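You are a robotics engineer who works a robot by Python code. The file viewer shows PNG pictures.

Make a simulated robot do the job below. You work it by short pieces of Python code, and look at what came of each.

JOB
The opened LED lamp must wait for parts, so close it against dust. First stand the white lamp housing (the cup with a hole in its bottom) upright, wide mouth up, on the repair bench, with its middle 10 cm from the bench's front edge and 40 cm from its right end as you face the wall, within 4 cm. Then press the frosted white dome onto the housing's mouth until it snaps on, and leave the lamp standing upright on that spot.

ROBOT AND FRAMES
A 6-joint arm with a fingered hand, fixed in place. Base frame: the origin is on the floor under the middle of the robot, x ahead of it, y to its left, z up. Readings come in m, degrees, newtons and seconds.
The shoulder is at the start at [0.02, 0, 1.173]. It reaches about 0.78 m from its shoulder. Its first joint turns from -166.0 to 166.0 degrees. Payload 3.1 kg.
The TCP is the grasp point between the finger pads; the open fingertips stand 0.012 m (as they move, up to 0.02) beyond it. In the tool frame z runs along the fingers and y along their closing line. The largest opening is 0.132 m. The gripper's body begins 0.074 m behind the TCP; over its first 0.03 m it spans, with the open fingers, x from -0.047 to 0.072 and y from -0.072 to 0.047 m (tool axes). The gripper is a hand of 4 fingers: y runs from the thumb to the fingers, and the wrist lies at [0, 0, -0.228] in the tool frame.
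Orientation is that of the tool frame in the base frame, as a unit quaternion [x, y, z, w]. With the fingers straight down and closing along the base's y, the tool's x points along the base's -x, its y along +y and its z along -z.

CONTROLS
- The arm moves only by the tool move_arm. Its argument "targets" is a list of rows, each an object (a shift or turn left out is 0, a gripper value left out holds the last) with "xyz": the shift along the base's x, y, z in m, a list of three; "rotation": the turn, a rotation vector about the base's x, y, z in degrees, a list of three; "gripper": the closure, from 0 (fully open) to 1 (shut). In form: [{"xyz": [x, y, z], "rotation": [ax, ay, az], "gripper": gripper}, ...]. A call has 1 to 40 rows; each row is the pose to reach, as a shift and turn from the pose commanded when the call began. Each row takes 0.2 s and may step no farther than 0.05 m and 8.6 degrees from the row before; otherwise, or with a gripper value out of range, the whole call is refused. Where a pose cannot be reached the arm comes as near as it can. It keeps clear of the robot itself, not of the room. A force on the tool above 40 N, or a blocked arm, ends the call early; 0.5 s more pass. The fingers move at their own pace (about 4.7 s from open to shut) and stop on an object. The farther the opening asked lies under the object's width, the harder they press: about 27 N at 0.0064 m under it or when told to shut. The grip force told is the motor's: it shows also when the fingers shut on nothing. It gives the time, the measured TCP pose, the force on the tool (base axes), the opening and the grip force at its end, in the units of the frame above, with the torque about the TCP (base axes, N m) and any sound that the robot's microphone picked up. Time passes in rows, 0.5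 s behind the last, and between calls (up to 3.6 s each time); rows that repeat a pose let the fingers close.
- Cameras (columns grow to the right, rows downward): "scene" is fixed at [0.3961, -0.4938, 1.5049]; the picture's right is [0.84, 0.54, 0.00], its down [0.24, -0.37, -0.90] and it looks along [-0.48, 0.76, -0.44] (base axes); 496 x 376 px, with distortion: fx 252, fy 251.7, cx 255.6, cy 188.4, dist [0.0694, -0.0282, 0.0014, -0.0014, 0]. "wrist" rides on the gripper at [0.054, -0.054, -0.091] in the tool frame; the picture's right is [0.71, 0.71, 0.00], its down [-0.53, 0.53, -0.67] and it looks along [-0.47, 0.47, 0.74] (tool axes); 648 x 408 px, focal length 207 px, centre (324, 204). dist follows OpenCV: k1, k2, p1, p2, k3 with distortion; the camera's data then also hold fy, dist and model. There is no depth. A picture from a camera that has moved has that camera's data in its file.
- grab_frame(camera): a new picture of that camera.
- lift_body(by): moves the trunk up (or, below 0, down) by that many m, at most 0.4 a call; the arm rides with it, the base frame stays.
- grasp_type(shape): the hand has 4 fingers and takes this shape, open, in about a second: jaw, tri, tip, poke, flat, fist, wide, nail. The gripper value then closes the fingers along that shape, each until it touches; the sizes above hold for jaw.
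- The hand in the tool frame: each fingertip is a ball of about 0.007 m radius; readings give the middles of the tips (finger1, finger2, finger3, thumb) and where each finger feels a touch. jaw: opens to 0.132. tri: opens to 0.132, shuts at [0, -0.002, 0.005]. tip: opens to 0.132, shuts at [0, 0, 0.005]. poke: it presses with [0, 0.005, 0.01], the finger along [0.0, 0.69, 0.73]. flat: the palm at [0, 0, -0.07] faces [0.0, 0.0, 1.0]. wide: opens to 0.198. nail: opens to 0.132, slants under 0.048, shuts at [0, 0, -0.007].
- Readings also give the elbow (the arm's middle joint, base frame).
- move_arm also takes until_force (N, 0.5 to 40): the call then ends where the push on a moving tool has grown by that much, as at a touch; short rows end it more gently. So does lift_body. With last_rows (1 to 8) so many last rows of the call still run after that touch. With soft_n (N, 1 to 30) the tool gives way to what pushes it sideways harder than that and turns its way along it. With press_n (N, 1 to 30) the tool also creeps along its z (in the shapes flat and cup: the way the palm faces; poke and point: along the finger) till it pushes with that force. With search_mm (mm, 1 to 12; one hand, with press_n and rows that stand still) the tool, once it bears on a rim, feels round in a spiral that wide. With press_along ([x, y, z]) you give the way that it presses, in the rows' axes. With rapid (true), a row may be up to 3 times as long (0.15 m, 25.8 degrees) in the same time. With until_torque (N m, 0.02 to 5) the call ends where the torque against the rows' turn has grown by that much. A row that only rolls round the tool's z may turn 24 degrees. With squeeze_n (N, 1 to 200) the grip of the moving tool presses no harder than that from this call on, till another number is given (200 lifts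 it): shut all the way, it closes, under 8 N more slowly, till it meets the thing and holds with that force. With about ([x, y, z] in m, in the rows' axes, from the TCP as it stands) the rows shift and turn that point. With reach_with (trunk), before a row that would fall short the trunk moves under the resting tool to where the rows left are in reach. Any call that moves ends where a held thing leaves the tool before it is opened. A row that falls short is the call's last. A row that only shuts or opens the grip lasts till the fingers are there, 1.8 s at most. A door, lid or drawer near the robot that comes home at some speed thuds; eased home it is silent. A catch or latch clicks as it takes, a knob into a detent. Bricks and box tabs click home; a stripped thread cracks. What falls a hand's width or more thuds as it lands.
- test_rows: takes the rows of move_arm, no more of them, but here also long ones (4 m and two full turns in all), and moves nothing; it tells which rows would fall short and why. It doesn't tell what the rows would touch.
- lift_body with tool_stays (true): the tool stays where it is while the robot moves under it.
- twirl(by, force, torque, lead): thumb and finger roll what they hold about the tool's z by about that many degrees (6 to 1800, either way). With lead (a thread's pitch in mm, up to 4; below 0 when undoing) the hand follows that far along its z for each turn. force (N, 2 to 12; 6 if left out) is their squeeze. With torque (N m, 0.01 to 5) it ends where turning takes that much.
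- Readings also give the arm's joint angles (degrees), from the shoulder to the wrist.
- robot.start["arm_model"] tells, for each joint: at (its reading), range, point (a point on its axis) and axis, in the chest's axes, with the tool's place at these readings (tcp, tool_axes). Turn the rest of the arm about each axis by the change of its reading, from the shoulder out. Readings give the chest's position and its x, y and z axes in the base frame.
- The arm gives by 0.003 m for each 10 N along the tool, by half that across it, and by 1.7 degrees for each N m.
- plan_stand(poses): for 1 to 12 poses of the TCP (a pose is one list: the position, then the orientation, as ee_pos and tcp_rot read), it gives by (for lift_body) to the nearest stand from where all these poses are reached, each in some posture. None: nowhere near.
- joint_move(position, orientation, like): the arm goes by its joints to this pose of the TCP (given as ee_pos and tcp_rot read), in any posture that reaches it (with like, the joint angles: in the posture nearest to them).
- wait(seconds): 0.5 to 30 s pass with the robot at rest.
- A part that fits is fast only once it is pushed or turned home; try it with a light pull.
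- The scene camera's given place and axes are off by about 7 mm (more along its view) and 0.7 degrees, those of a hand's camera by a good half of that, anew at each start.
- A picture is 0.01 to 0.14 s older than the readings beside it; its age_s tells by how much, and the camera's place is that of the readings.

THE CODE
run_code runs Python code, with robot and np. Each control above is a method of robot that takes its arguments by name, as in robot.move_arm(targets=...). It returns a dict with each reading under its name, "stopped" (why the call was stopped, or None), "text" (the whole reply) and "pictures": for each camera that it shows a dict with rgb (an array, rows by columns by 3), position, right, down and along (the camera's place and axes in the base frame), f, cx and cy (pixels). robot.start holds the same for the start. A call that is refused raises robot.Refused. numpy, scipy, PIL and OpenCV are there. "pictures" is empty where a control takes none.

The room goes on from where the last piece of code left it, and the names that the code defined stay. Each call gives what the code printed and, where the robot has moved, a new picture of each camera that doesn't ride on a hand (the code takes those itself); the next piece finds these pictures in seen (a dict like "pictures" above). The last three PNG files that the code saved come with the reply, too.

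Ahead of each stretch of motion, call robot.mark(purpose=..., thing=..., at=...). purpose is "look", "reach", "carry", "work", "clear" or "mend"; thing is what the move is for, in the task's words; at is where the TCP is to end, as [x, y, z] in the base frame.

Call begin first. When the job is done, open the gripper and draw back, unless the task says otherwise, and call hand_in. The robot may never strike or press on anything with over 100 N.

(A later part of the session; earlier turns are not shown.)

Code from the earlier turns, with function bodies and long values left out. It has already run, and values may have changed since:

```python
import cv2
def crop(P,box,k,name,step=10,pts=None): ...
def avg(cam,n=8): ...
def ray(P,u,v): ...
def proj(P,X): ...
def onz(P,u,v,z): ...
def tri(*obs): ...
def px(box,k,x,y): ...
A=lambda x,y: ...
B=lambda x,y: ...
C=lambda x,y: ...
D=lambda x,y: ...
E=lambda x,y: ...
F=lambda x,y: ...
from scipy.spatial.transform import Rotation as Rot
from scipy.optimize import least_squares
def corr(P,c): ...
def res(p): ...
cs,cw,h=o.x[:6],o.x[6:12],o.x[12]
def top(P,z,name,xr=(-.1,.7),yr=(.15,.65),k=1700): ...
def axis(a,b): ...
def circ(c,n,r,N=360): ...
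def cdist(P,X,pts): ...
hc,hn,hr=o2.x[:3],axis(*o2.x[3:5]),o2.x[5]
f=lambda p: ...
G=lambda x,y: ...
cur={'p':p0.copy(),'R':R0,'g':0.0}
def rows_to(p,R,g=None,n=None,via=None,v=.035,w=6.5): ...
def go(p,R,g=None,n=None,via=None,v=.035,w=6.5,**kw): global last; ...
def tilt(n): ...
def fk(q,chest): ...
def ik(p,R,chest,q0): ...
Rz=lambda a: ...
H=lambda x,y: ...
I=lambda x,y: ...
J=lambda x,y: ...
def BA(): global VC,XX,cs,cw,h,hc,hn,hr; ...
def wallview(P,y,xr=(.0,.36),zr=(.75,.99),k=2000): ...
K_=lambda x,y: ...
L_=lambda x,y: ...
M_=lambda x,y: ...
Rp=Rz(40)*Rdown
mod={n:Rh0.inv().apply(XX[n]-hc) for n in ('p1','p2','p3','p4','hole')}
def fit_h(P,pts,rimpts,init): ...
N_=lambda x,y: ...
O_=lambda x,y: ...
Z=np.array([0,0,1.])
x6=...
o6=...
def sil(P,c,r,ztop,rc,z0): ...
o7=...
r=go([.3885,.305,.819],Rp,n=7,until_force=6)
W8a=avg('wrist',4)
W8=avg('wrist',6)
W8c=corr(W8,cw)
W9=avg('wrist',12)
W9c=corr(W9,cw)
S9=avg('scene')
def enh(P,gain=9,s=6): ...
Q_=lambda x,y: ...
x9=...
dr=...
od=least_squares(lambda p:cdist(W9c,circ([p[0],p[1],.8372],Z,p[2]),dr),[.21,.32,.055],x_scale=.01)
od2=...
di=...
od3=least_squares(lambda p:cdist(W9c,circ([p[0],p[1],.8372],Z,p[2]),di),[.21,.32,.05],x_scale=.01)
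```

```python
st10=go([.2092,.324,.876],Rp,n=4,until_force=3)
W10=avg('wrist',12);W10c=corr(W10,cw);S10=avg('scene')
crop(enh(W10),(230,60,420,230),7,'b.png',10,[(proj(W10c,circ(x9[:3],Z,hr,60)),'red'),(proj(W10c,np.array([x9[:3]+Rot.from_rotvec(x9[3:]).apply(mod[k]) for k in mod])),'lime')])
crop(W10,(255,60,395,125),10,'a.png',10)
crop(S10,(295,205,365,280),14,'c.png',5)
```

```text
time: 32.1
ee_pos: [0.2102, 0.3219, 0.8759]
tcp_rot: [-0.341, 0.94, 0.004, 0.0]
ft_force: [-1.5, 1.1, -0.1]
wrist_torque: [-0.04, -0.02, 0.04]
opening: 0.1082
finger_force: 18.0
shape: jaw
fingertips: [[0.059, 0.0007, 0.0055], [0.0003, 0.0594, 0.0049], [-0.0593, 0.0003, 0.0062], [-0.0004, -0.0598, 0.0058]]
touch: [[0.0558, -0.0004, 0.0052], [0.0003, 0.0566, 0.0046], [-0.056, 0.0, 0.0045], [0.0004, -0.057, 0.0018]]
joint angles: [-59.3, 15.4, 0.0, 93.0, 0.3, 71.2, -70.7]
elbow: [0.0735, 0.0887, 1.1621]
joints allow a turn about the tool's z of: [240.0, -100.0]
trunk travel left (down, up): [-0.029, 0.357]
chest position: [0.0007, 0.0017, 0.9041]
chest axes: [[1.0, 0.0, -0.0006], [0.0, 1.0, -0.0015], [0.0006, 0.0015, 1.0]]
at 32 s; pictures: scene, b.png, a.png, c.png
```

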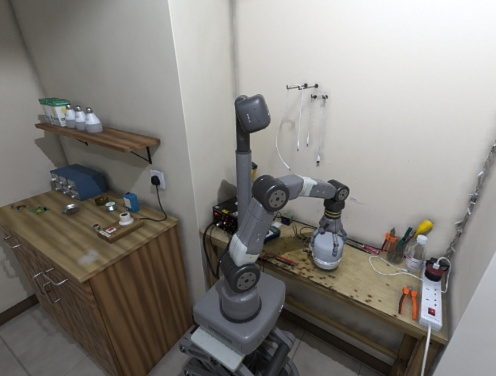

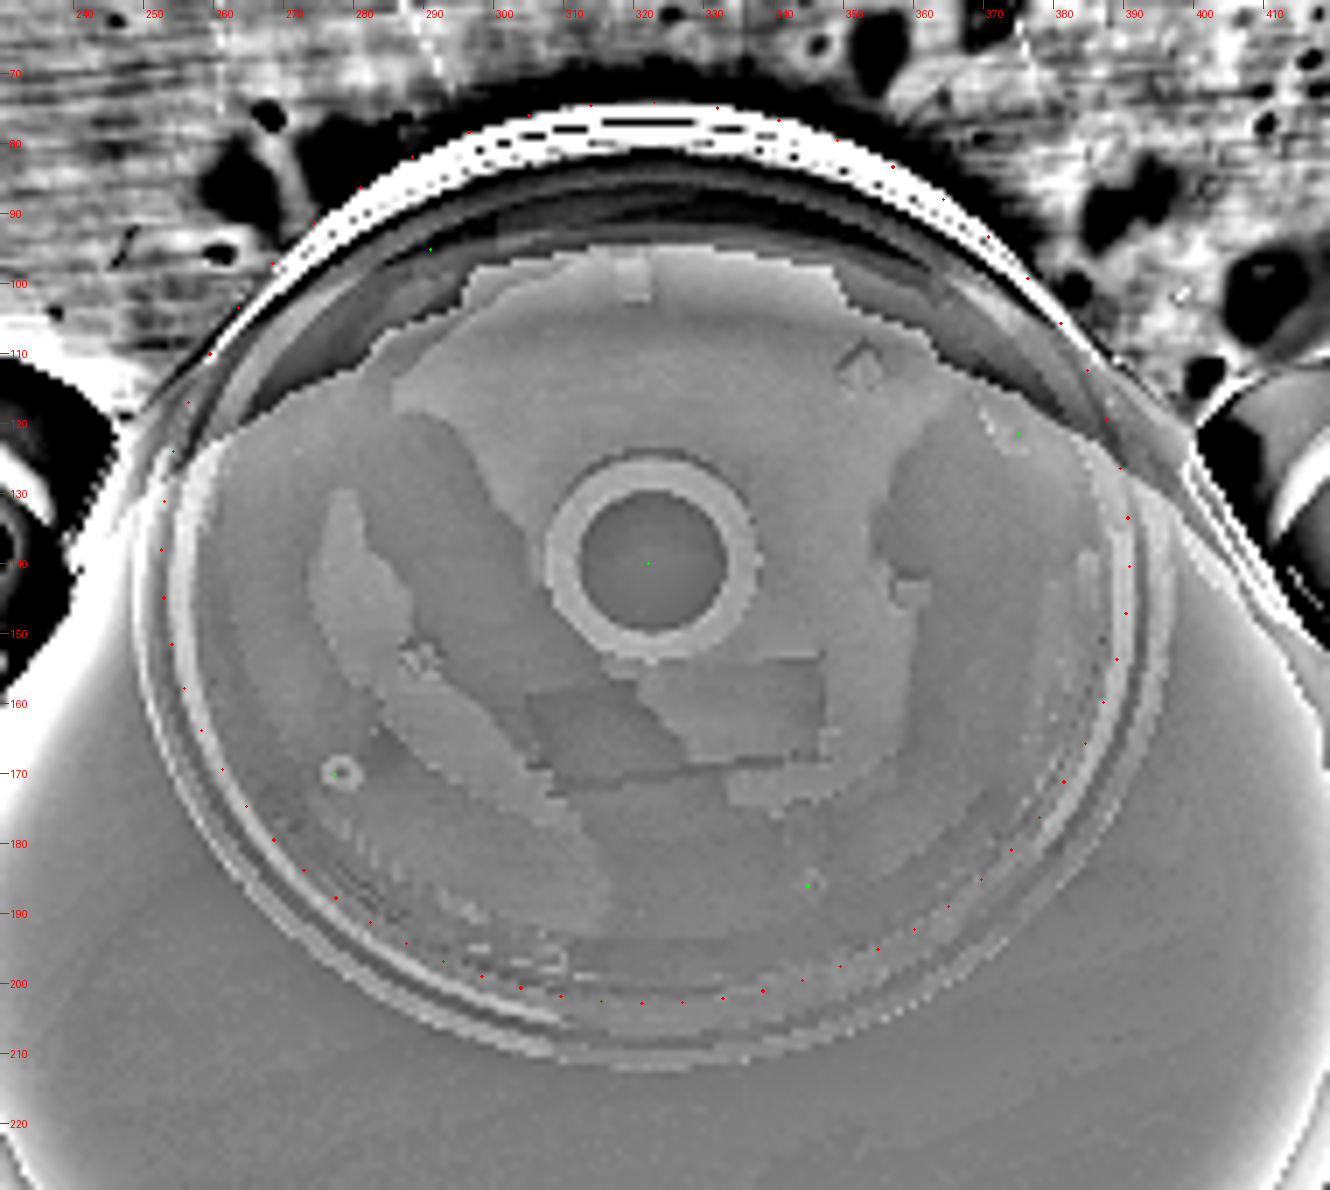

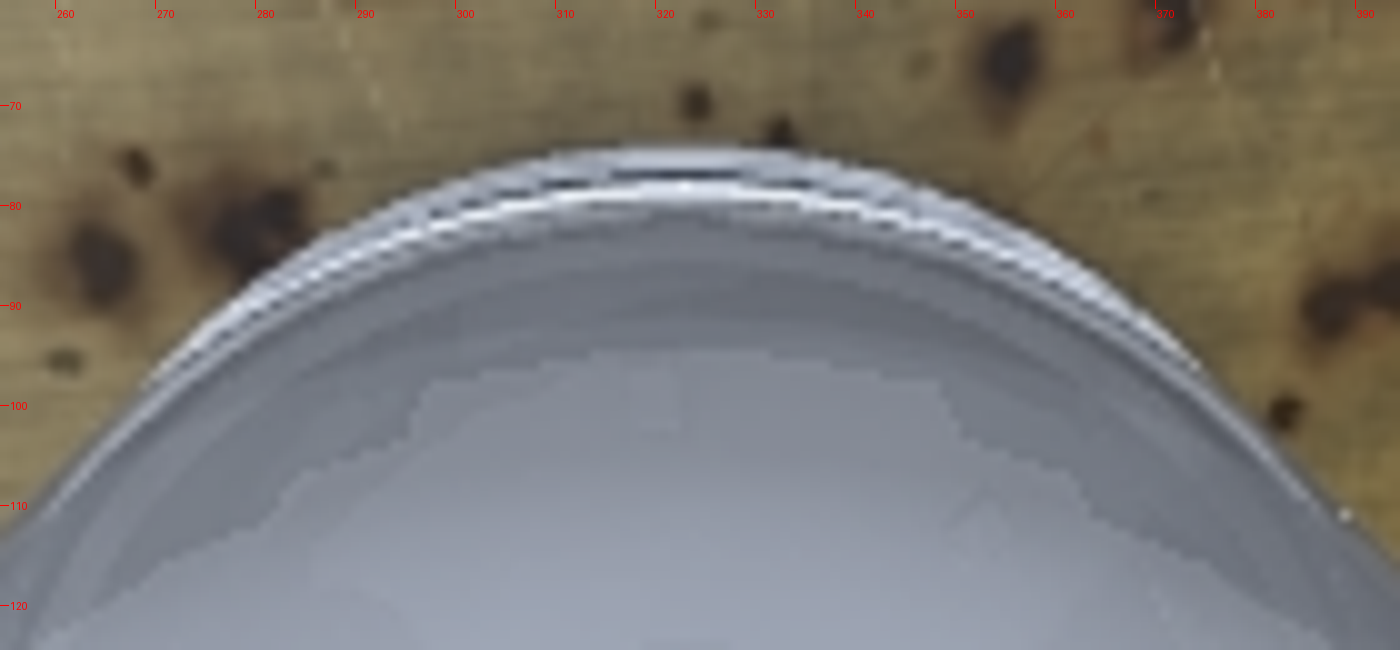

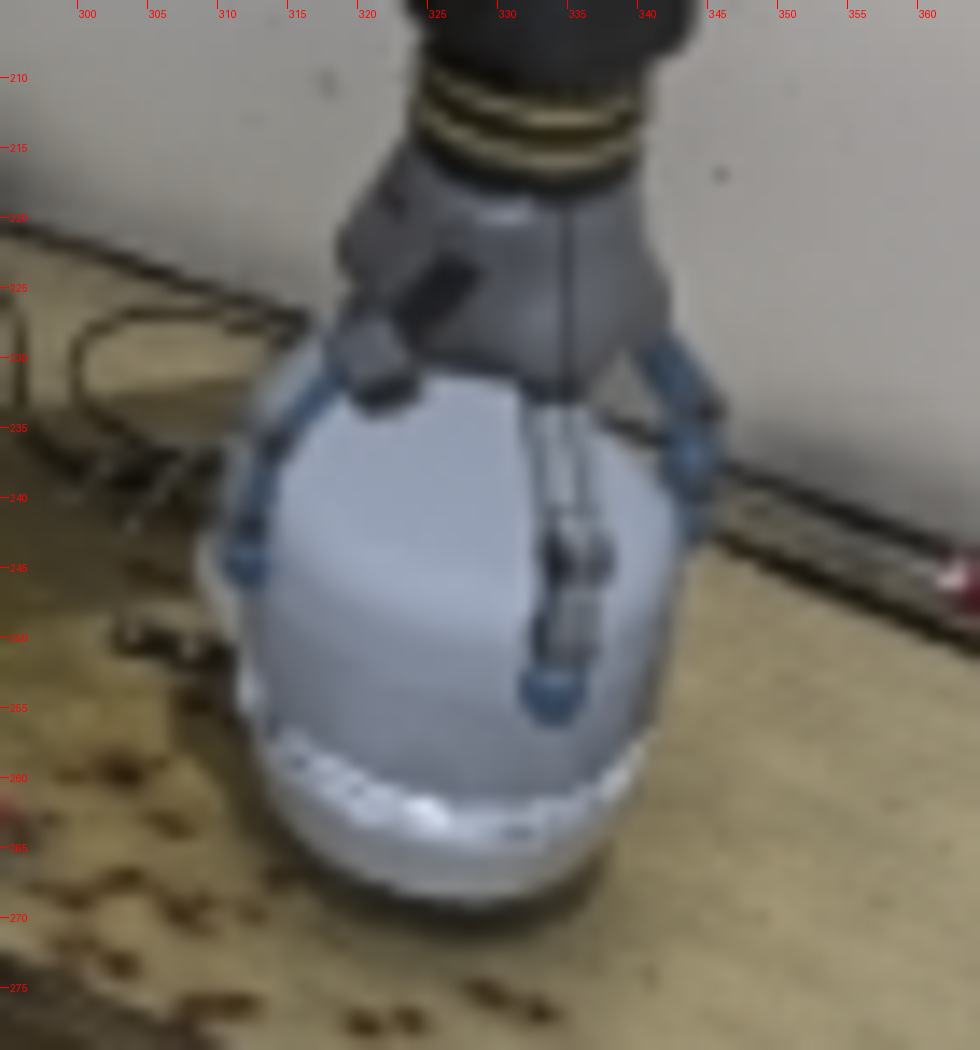

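```python
robot.mark(purpose='work',thing='frosted white dome',at=[.21,.321,.865])
rows=[{'xyz':[-.0002,-.0009,-z]} for z in (.002,.004,.006,.008,.010,.012,.014)]
st11=robot.move_arm(targets=rows,until_force=4);print(st11['text'])
def look(tag=''):
    global Wl,Wlc,Sl
    Wl=avg('wrist',12);Wlc=corr(Wl,cw);Sl=avg('scene')
    crop(enh(Wl),(230,60,420,230),7,'b.png',10,[(proj(Wlc,circ(x9[:3],Z,hr,60)),'red'),(proj(Wlc,np.array([x9[:3]+Rot.from_rotvec(x9[3:]).apply(mod[k]) for k in mod])),'lime')])
    crop(Wl,(160,20,500,320),4,'a.png',10)
    crop(Sl,(295,205,365,280),14,'c.png',5)
look();W11,S11=Wl,Sl
```

```text
time: 33.8
ee_pos: [0.2105, 0.3227, 0.8695]
tcp_rot: [-0.341, 0.94, 0.004, 0.0]
ft_force: [0.1, -0.2, 2.5]
wrist_torque: [0.0, -0.02, 0.01]
opening: 0.1078
finger_force: 18.4
shape: jaw
fingertips: [[0.059, 0.0007, 0.0055], [0.0003, 0.0594, 0.0049], [-0.0593, 0.0003, 0.0062], [-0.0004, -0.0598, 0.0058]]
touch: [[0.0569, -0.0006, 0.0045], [-0.0001, 0.0559, 0.0047], [-0.0567, -0.0005, 0.0048], [0.0002, -0.0563, 0.002]]
joint angles: [-59.5, 15.5, 0.0, 94.5, 0.2, 69.6, -70.6]
elbow: [0.0734, 0.0919, 1.1577]
joints allow a turn about the tool's z of: [240.0, -100.0]
trunk travel left (down, up): [-0.029, 0.357]
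chest position: [0.0007, 0.0015, 0.9041]
chest axes: [[1.0, 0.0, -0.0005], [0.0, 1.0, -0.0013], [0.0005, 0.0013, 1.0]]
heard: snap
stopped in row 6: the force on the tool changed by as much as was asked; the commanded pose now lies on the row's line, as far along as the tool got
at 34 s; pictures: scene, b.png, a.png, c.png
```

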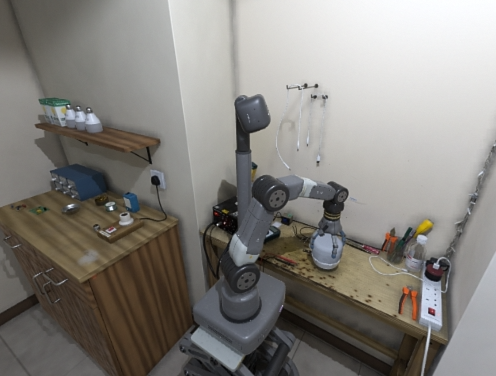

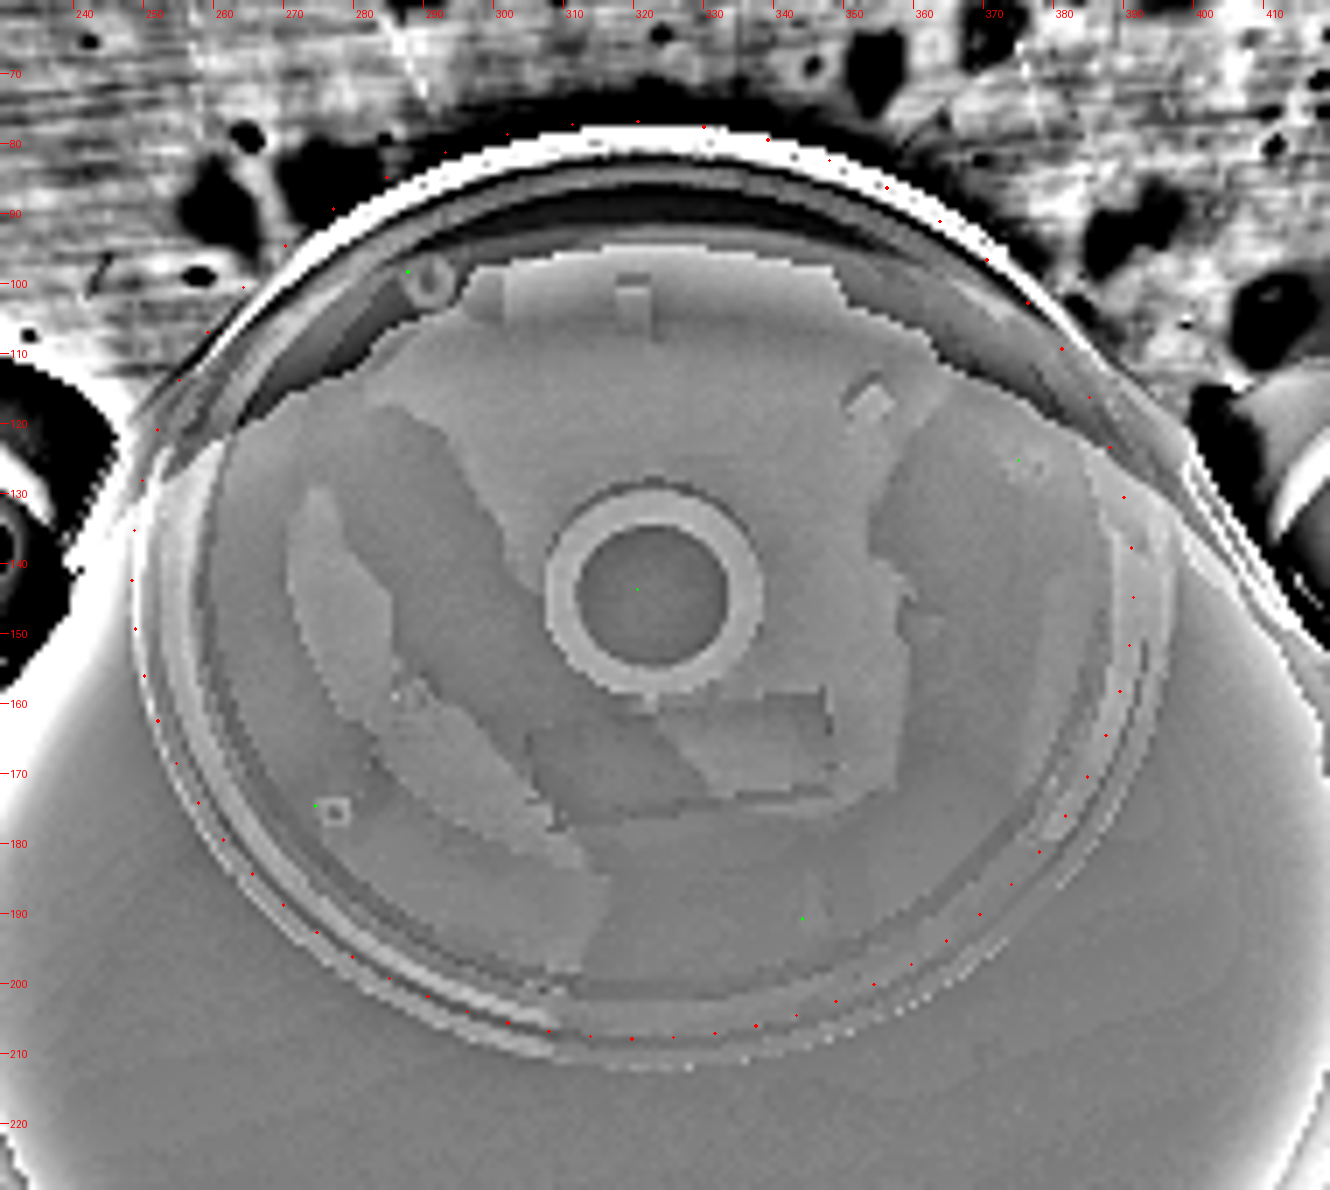

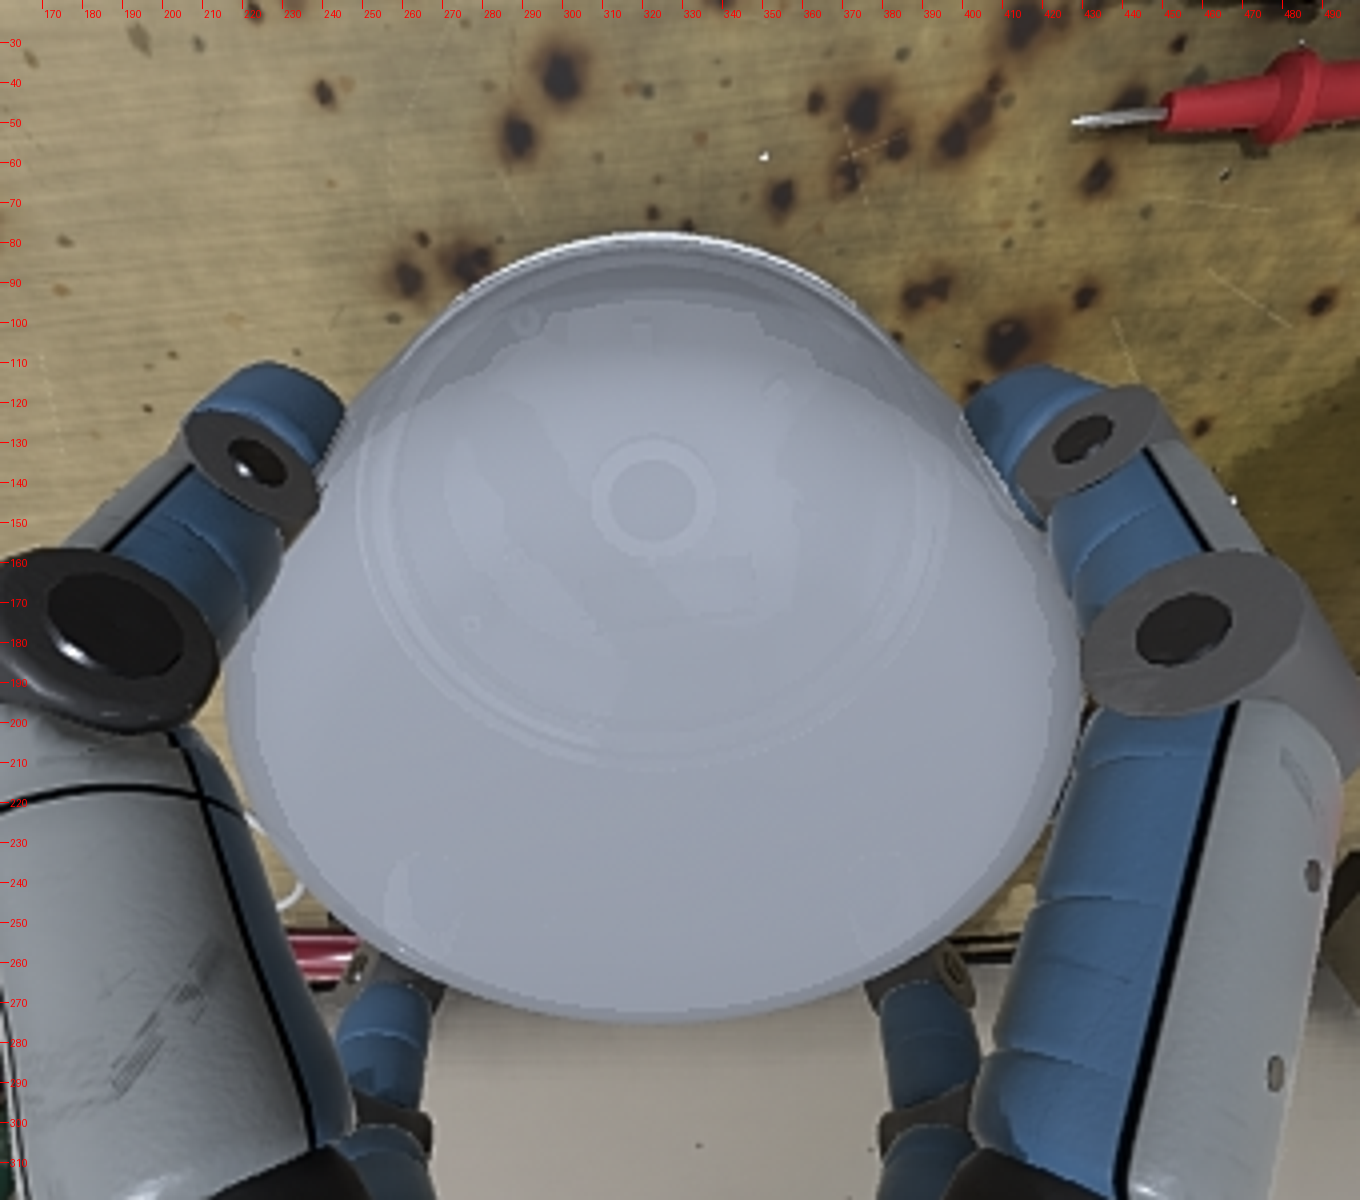

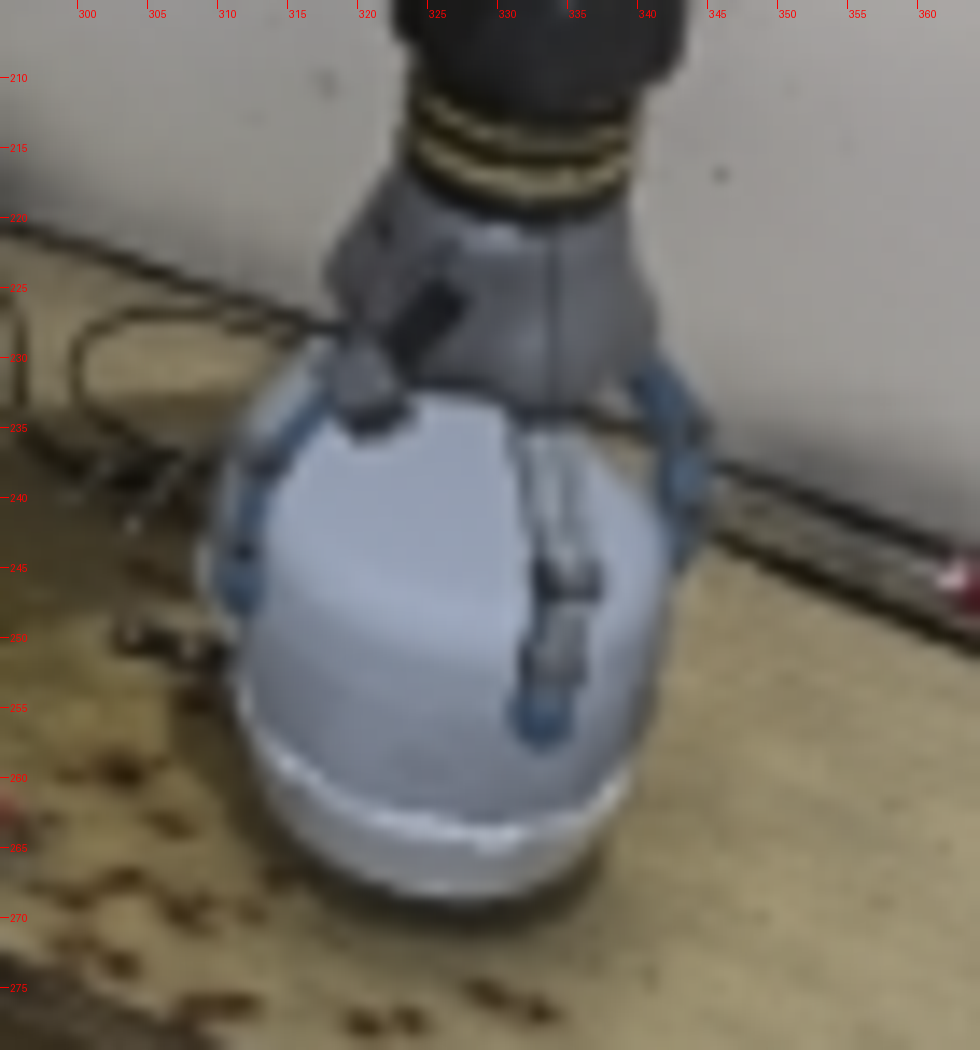

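```python
robot.mark(purpose='work',thing='frosted white dome',at=[.21,.323,.867])
rows=[{'xyz':[0,0,-z]} for z in (.001,.002,.003,.004,.005,.006,.007)]
st12=robot.move_arm(targets=rows,until_force=13);print(st12['text'])
look();W12,S12=Wl,Sl
```

```text
time: 35.9
ee_pos: [0.2084, 0.3215, 0.8692]
tcp_rot: [-0.342, 0.94, 0.005, 0.001]
ft_force: [0.6, 1.5, 3.6]
wrist_torque: [0.06, -0.04, -0.01]
opening: 0.1077
finger_force: 18.4
shape: jaw
fingertips: [[0.059, 0.0007, 0.0055], [0.0003, 0.0594, 0.0049], [-0.0593, 0.0003, 0.0062], [-0.0004, -0.0598, 0.0058]]
touch: [[0.0562, -0.0002, 0.0045], [-0.0004, 0.0564, 0.0044], [-0.0561, 0.0006, 0.0053], [0.0003, -0.0558, 0.0013]]
joint angles: [-59.3, 15.2, 0.0, 95.0, 0.3, 69.1, -70.8]
elbow: [0.0734, 0.0897, 1.1595]
joints allow a turn about the tool's z of: [240.0, -100.0]
trunk travel left (down, up): [-0.029, 0.357]
chest position: [-0.0001, 0.0012, 0.9025]
chest axes: [[1.0, 0.0, -0.0005], [0.0, 1.0, -0.0014], [0.0005, 0.0014, 1.0]]
stopped in row 7: the force on the tool changed by as much as was asked; the commanded pose now lies on the row's line, as far along as the tool got
at 36 s; pictures: scene, b.png, a.png, c.png
```

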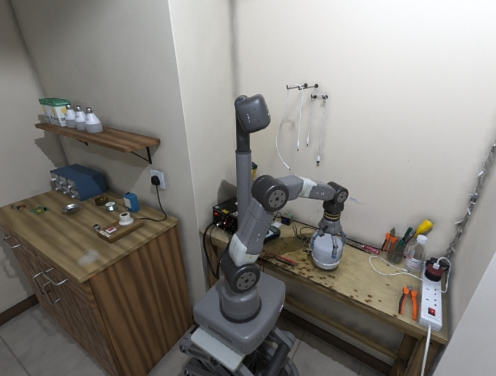

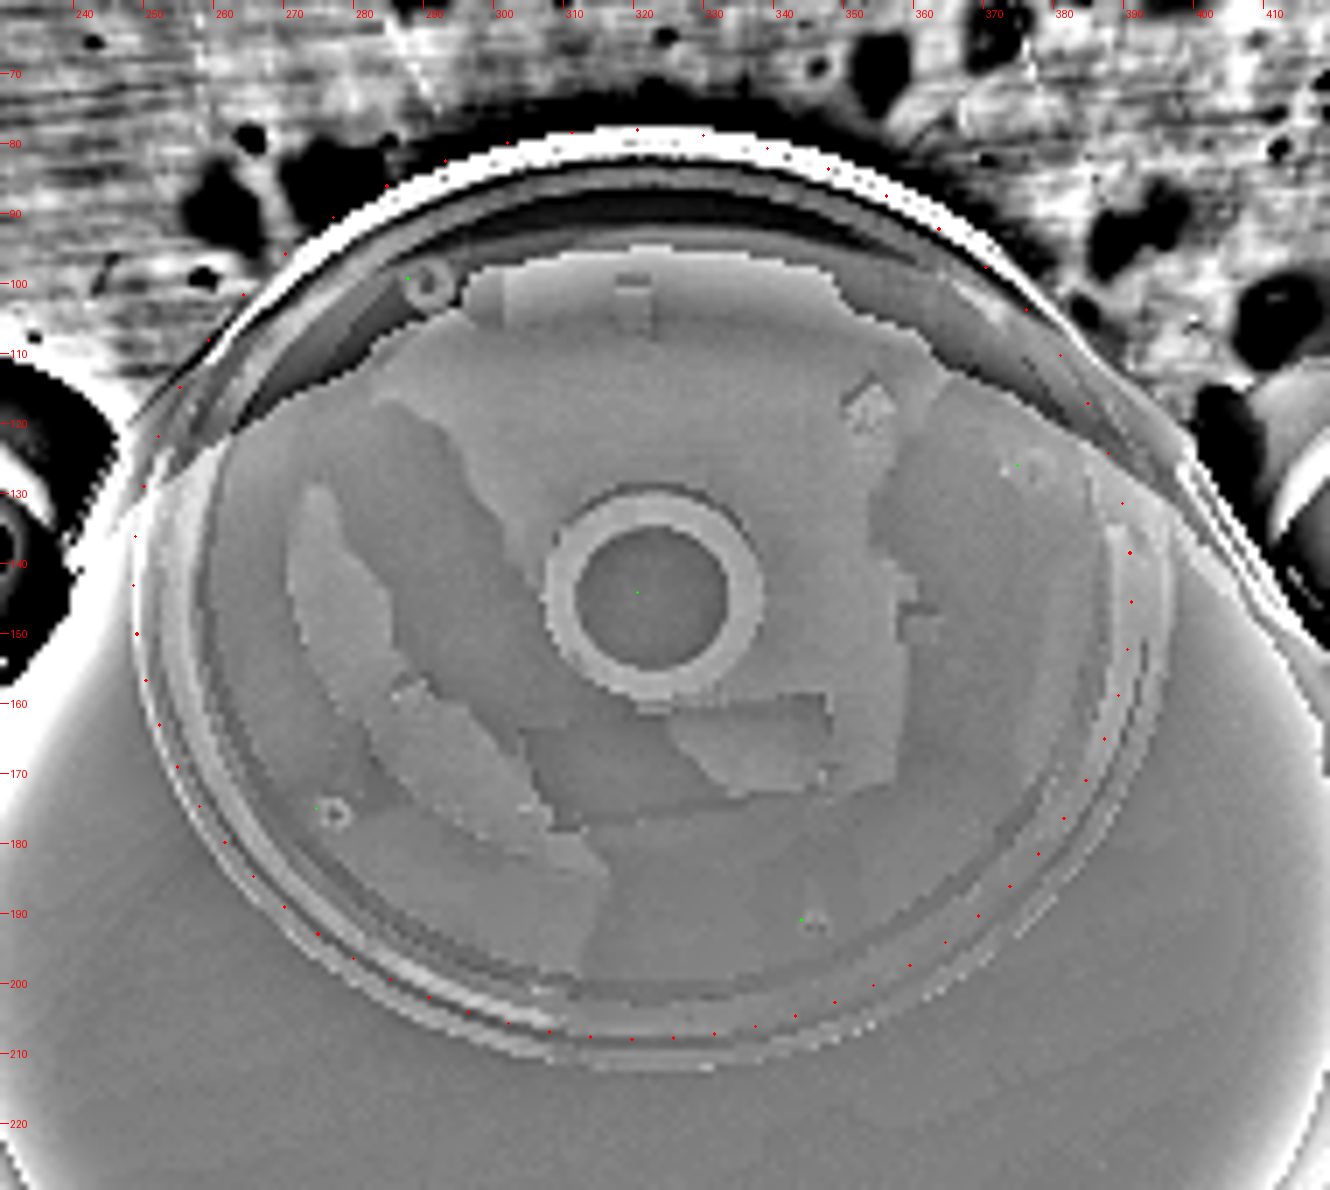

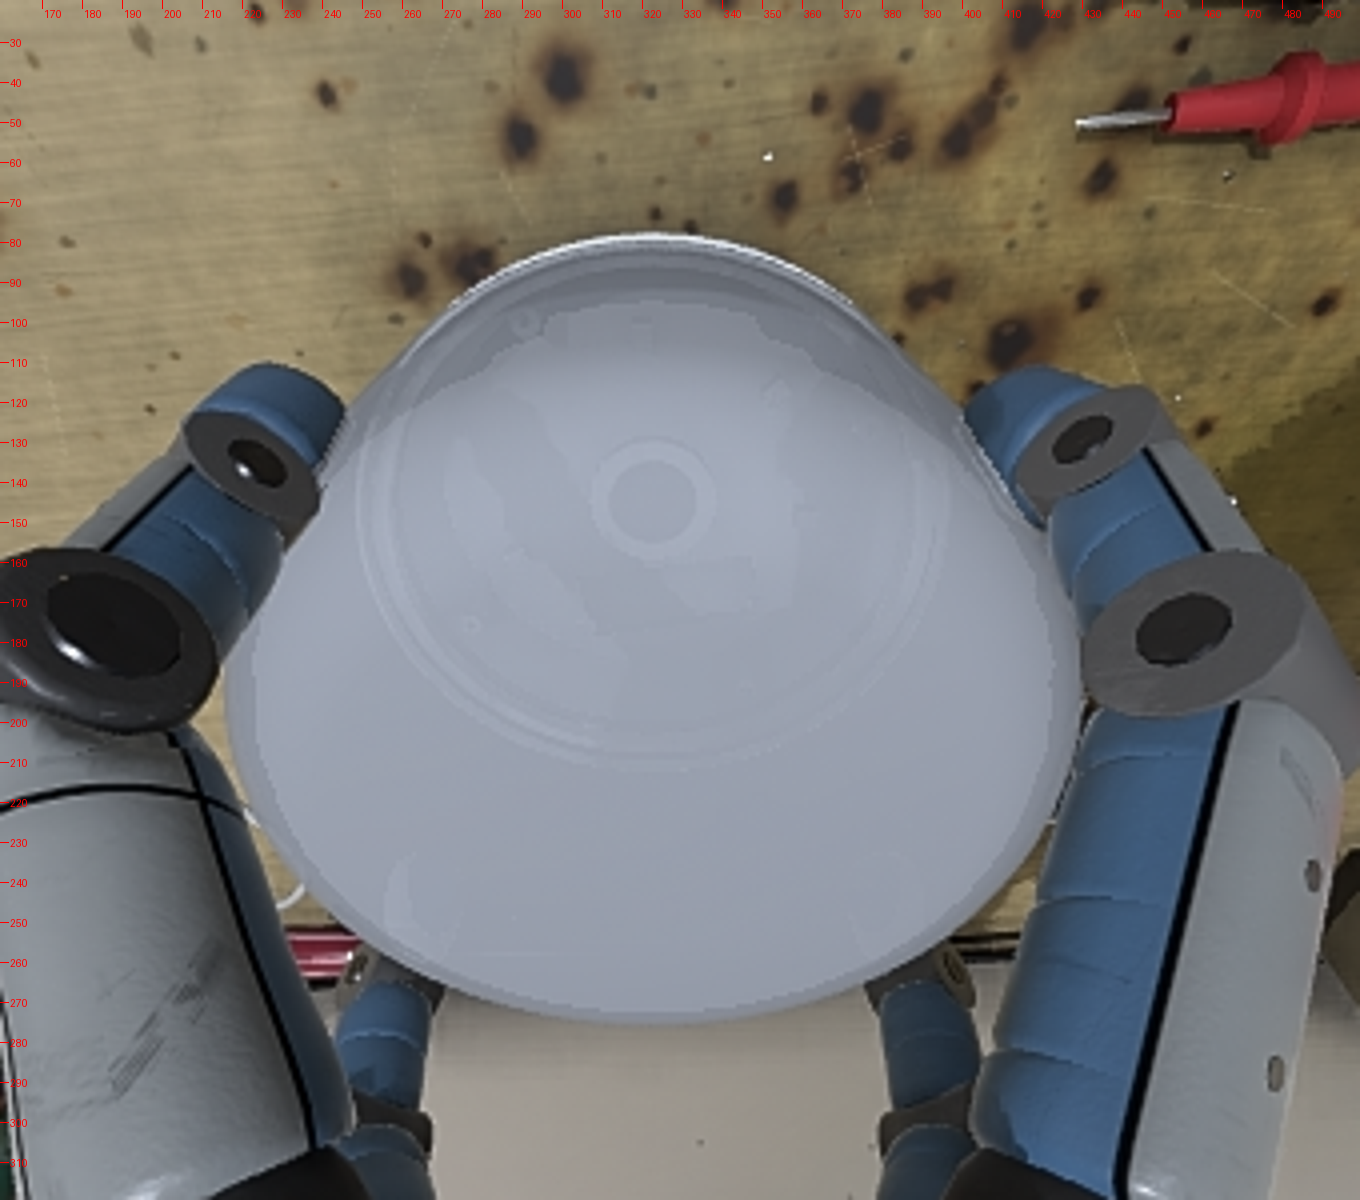

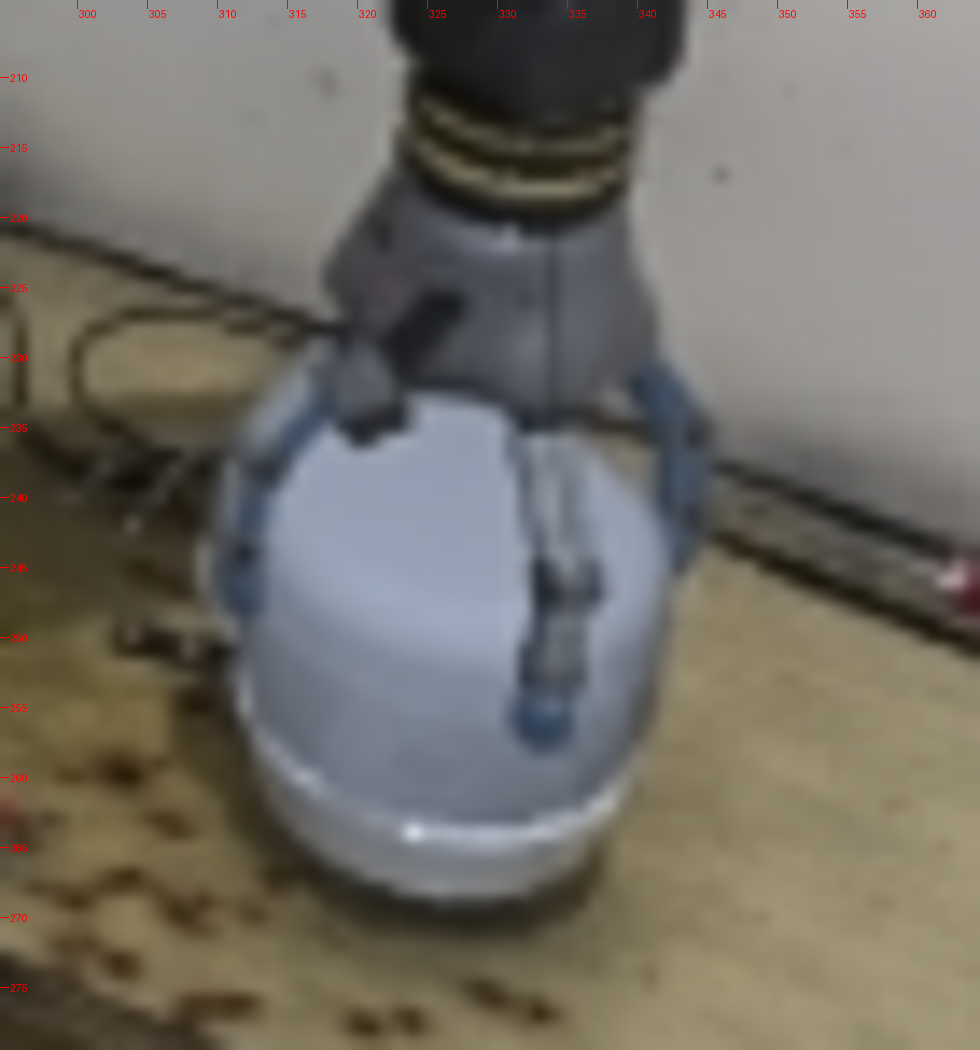

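```python
robot.mark(purpose='work',thing='frosted white dome',at=[.209,.322,.879])
st13=robot.move_arm(targets=[{'xyz':[0,0,z]} for z in (.003,.008,.011)]);print(st13['text'])
look();W13,S13=Wl,Sl
```

```text
time: 37.0
ee_pos: [0.2102, 0.321, 0.8794]
tcp_rot: [-0.341, 0.94, -0.001, -0.001]
ft_force: [-0.3, 0.1, -1.4]
wrist_torque: [0.04, 0.0, 0.03]
opening: 0.1077
finger_force: 17.5
shape: jaw
fingertips: [[0.059, 0.0007, 0.0055], [0.0003, 0.0594, 0.0049], [-0.0593, 0.0003, 0.0062], [-0.0004, -0.0598, 0.0058]]
touch: [[0.0575, -0.0002, 0.0048], [0.0006, 0.056, 0.0049], [-0.0554, 0.0006, 0.0052], [0.0, -0.0556, 0.0021]]
joint angles: [-59.4, 15.2, 0.0, 92.8, 0.1, 72.1, -70.6]
elbow: [0.0734, 0.0897, 1.1595]
joints allow a turn about the tool's z of: [240.0, -100.0]
trunk travel left (down, up): [-0.029, 0.357]
chest position: [0.0, 0.0013, 0.9025]
chest axes: [[1.0, 0.0, -0.0006], [0.0, 1.0, -0.0015], [0.0006, 0.0015, 1.0]]
at 37 s; pictures: scene, b.png, a.png, c.png
```

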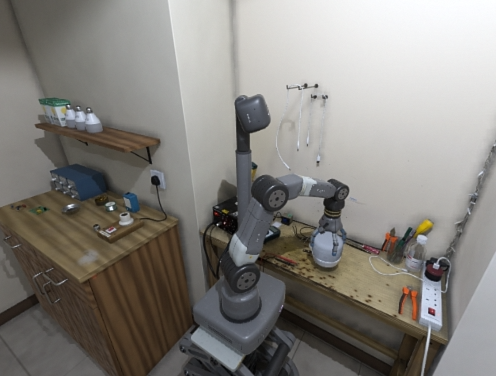

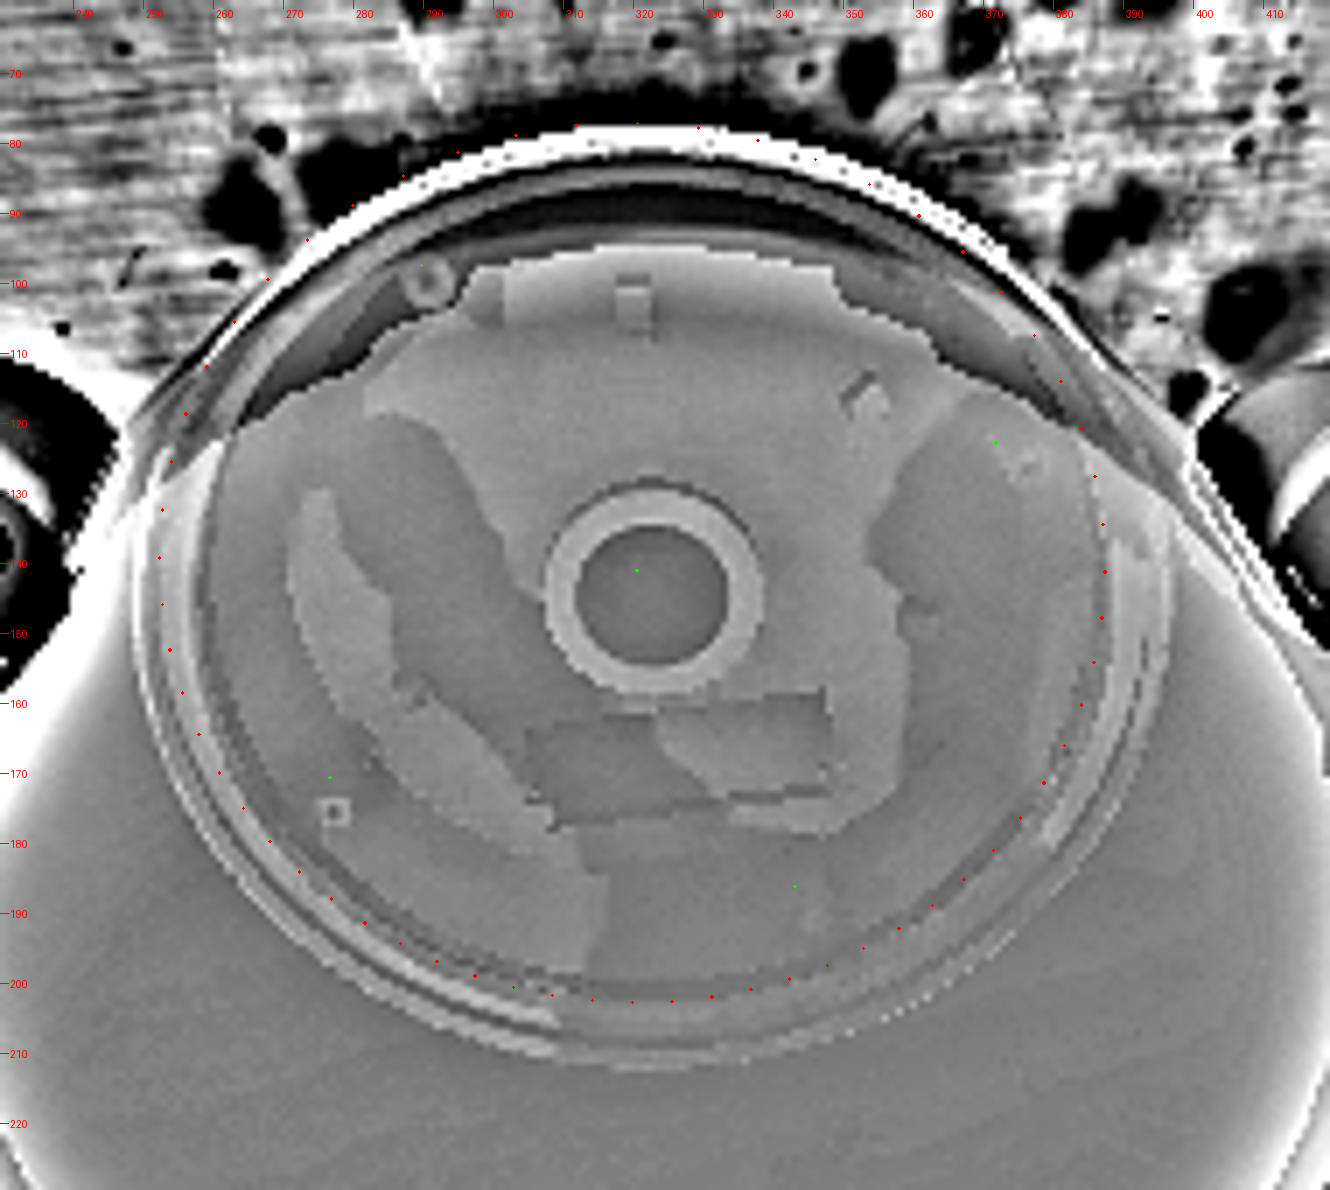

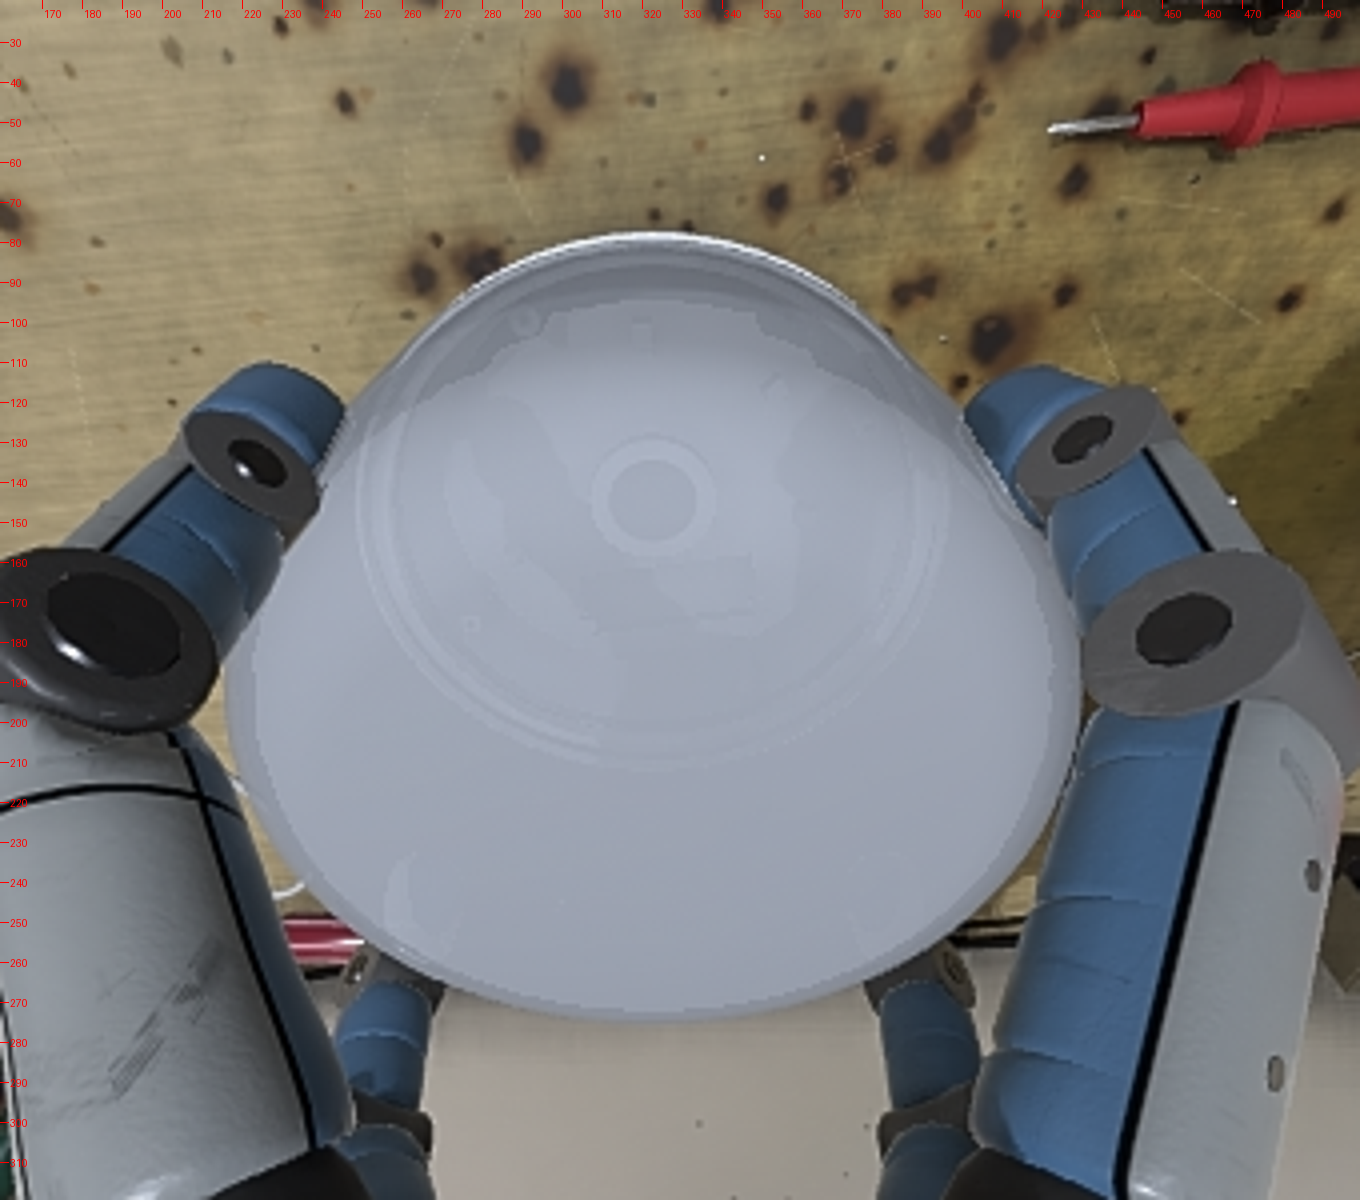

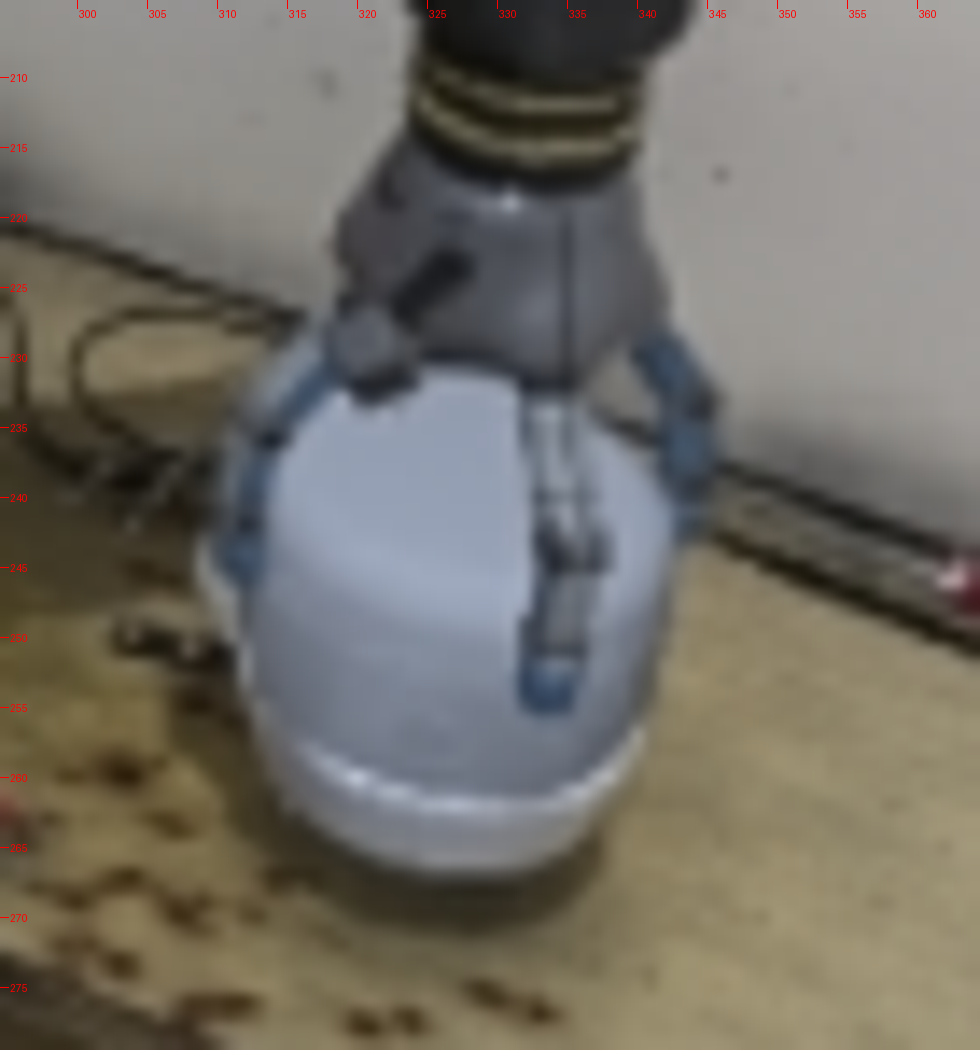

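```python
robot.mark(purpose='carry',thing='closed lamp',at=[.211,.322,.87])
st14=robot.move_arm(targets=[{'xyz':[.0005,.001,-z]} for z in (.003,.006,.008,.009,.010,.011,.012,.013)],until_force=3);print(st14['text'])
if st14['ee_pos'][2]<.8708:
    robot.mark(purpose='clear',thing='closed lamp',at=[.23,.31,.98])
    st15=robot.move_arm(targets=[{'gripper':0.0}]);cur['g']=0.0;print(st15['text'])
look()
```

```text
time: 39.2
ee_pos: [0.21, 0.3233, 0.8695]
tcp_rot: [-0.341, 0.94, -0.001, -0.001]
ft_force: [0.1, -0.4, 0.4]
wrist_torque: [0.03, 0.03, 0.0]
opening: 0.1075
finger_force: 18.0
shape: jaw
fingertips: [[0.059, 0.0007, 0.0055], [0.0003, 0.0594, 0.0049], [-0.0593, 0.0003, 0.0062], [-0.0004, -0.0598, 0.0058]]
touch: [[0.056, -0.0003, 0.0049], [-0.0001, 0.0568, 0.0059], [-0.0565, 0.0002, 0.005], [0.0003, -0.0567, 0.0026]]
joint angles: [-59.5, 15.9, 0.0, 94.0, 0.0, 70.2, -70.4]
elbow: [0.073, 0.0947, 1.1581]
joints allow a turn about the tool's z of: [240.0, -100.0]
trunk travel left (down, up): [-0.029, 0.357]
chest position: [0.0, 0.0012, 0.9025]
chest axes: [[1.0, 0.0, -0.0005], [0.0, 1.0, -0.0015], [0.0005, 0.0015, 1.0]]
stopped in row 8: the force on the tool changed by as much as was asked; the commanded pose now lies on the row's line, as far along as the tool got
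time: 40.4
ee_pos: [0.2101, 0.3232, 0.8694]
tcp_rot: [-0.341, 0.94, -0.001, -0.001]
ft_force: [-0.7, 0.0, 1.0]
mean force: [0.06, 0.04, 0.19]
wrist_torque: [0.02, 0.05, 0.03]
opening: 0.1319
finger_force: 0.1
shape: jaw
fingertips: [[0.0731, -0.0003, 0.0052], [0.0001, 0.0729, 0.0062], [-0.0732, 0.0001, 0.0059], [0.0, -0.073, 0.0059]]
joint angles: [-59.5, 15.9, 0.0, 94.0, 0.1, 70.1, -70.5]
elbow: [0.073, 0.0947, 1.1581]
joints allow a turn about the tool's z of: [240.0, -100.0]
trunk travel left (down, up): [-0.029, 0.357]
chest position: [0.0, 0.0013, 0.9025]
chest axes: [[1.0, 0.0, -0.0006], [0.0, 1.0, -0.0015], [0.0006, 0.0015, 1.0]]
at 40 s; pictures: scene, b.png, a.png, c.png
```

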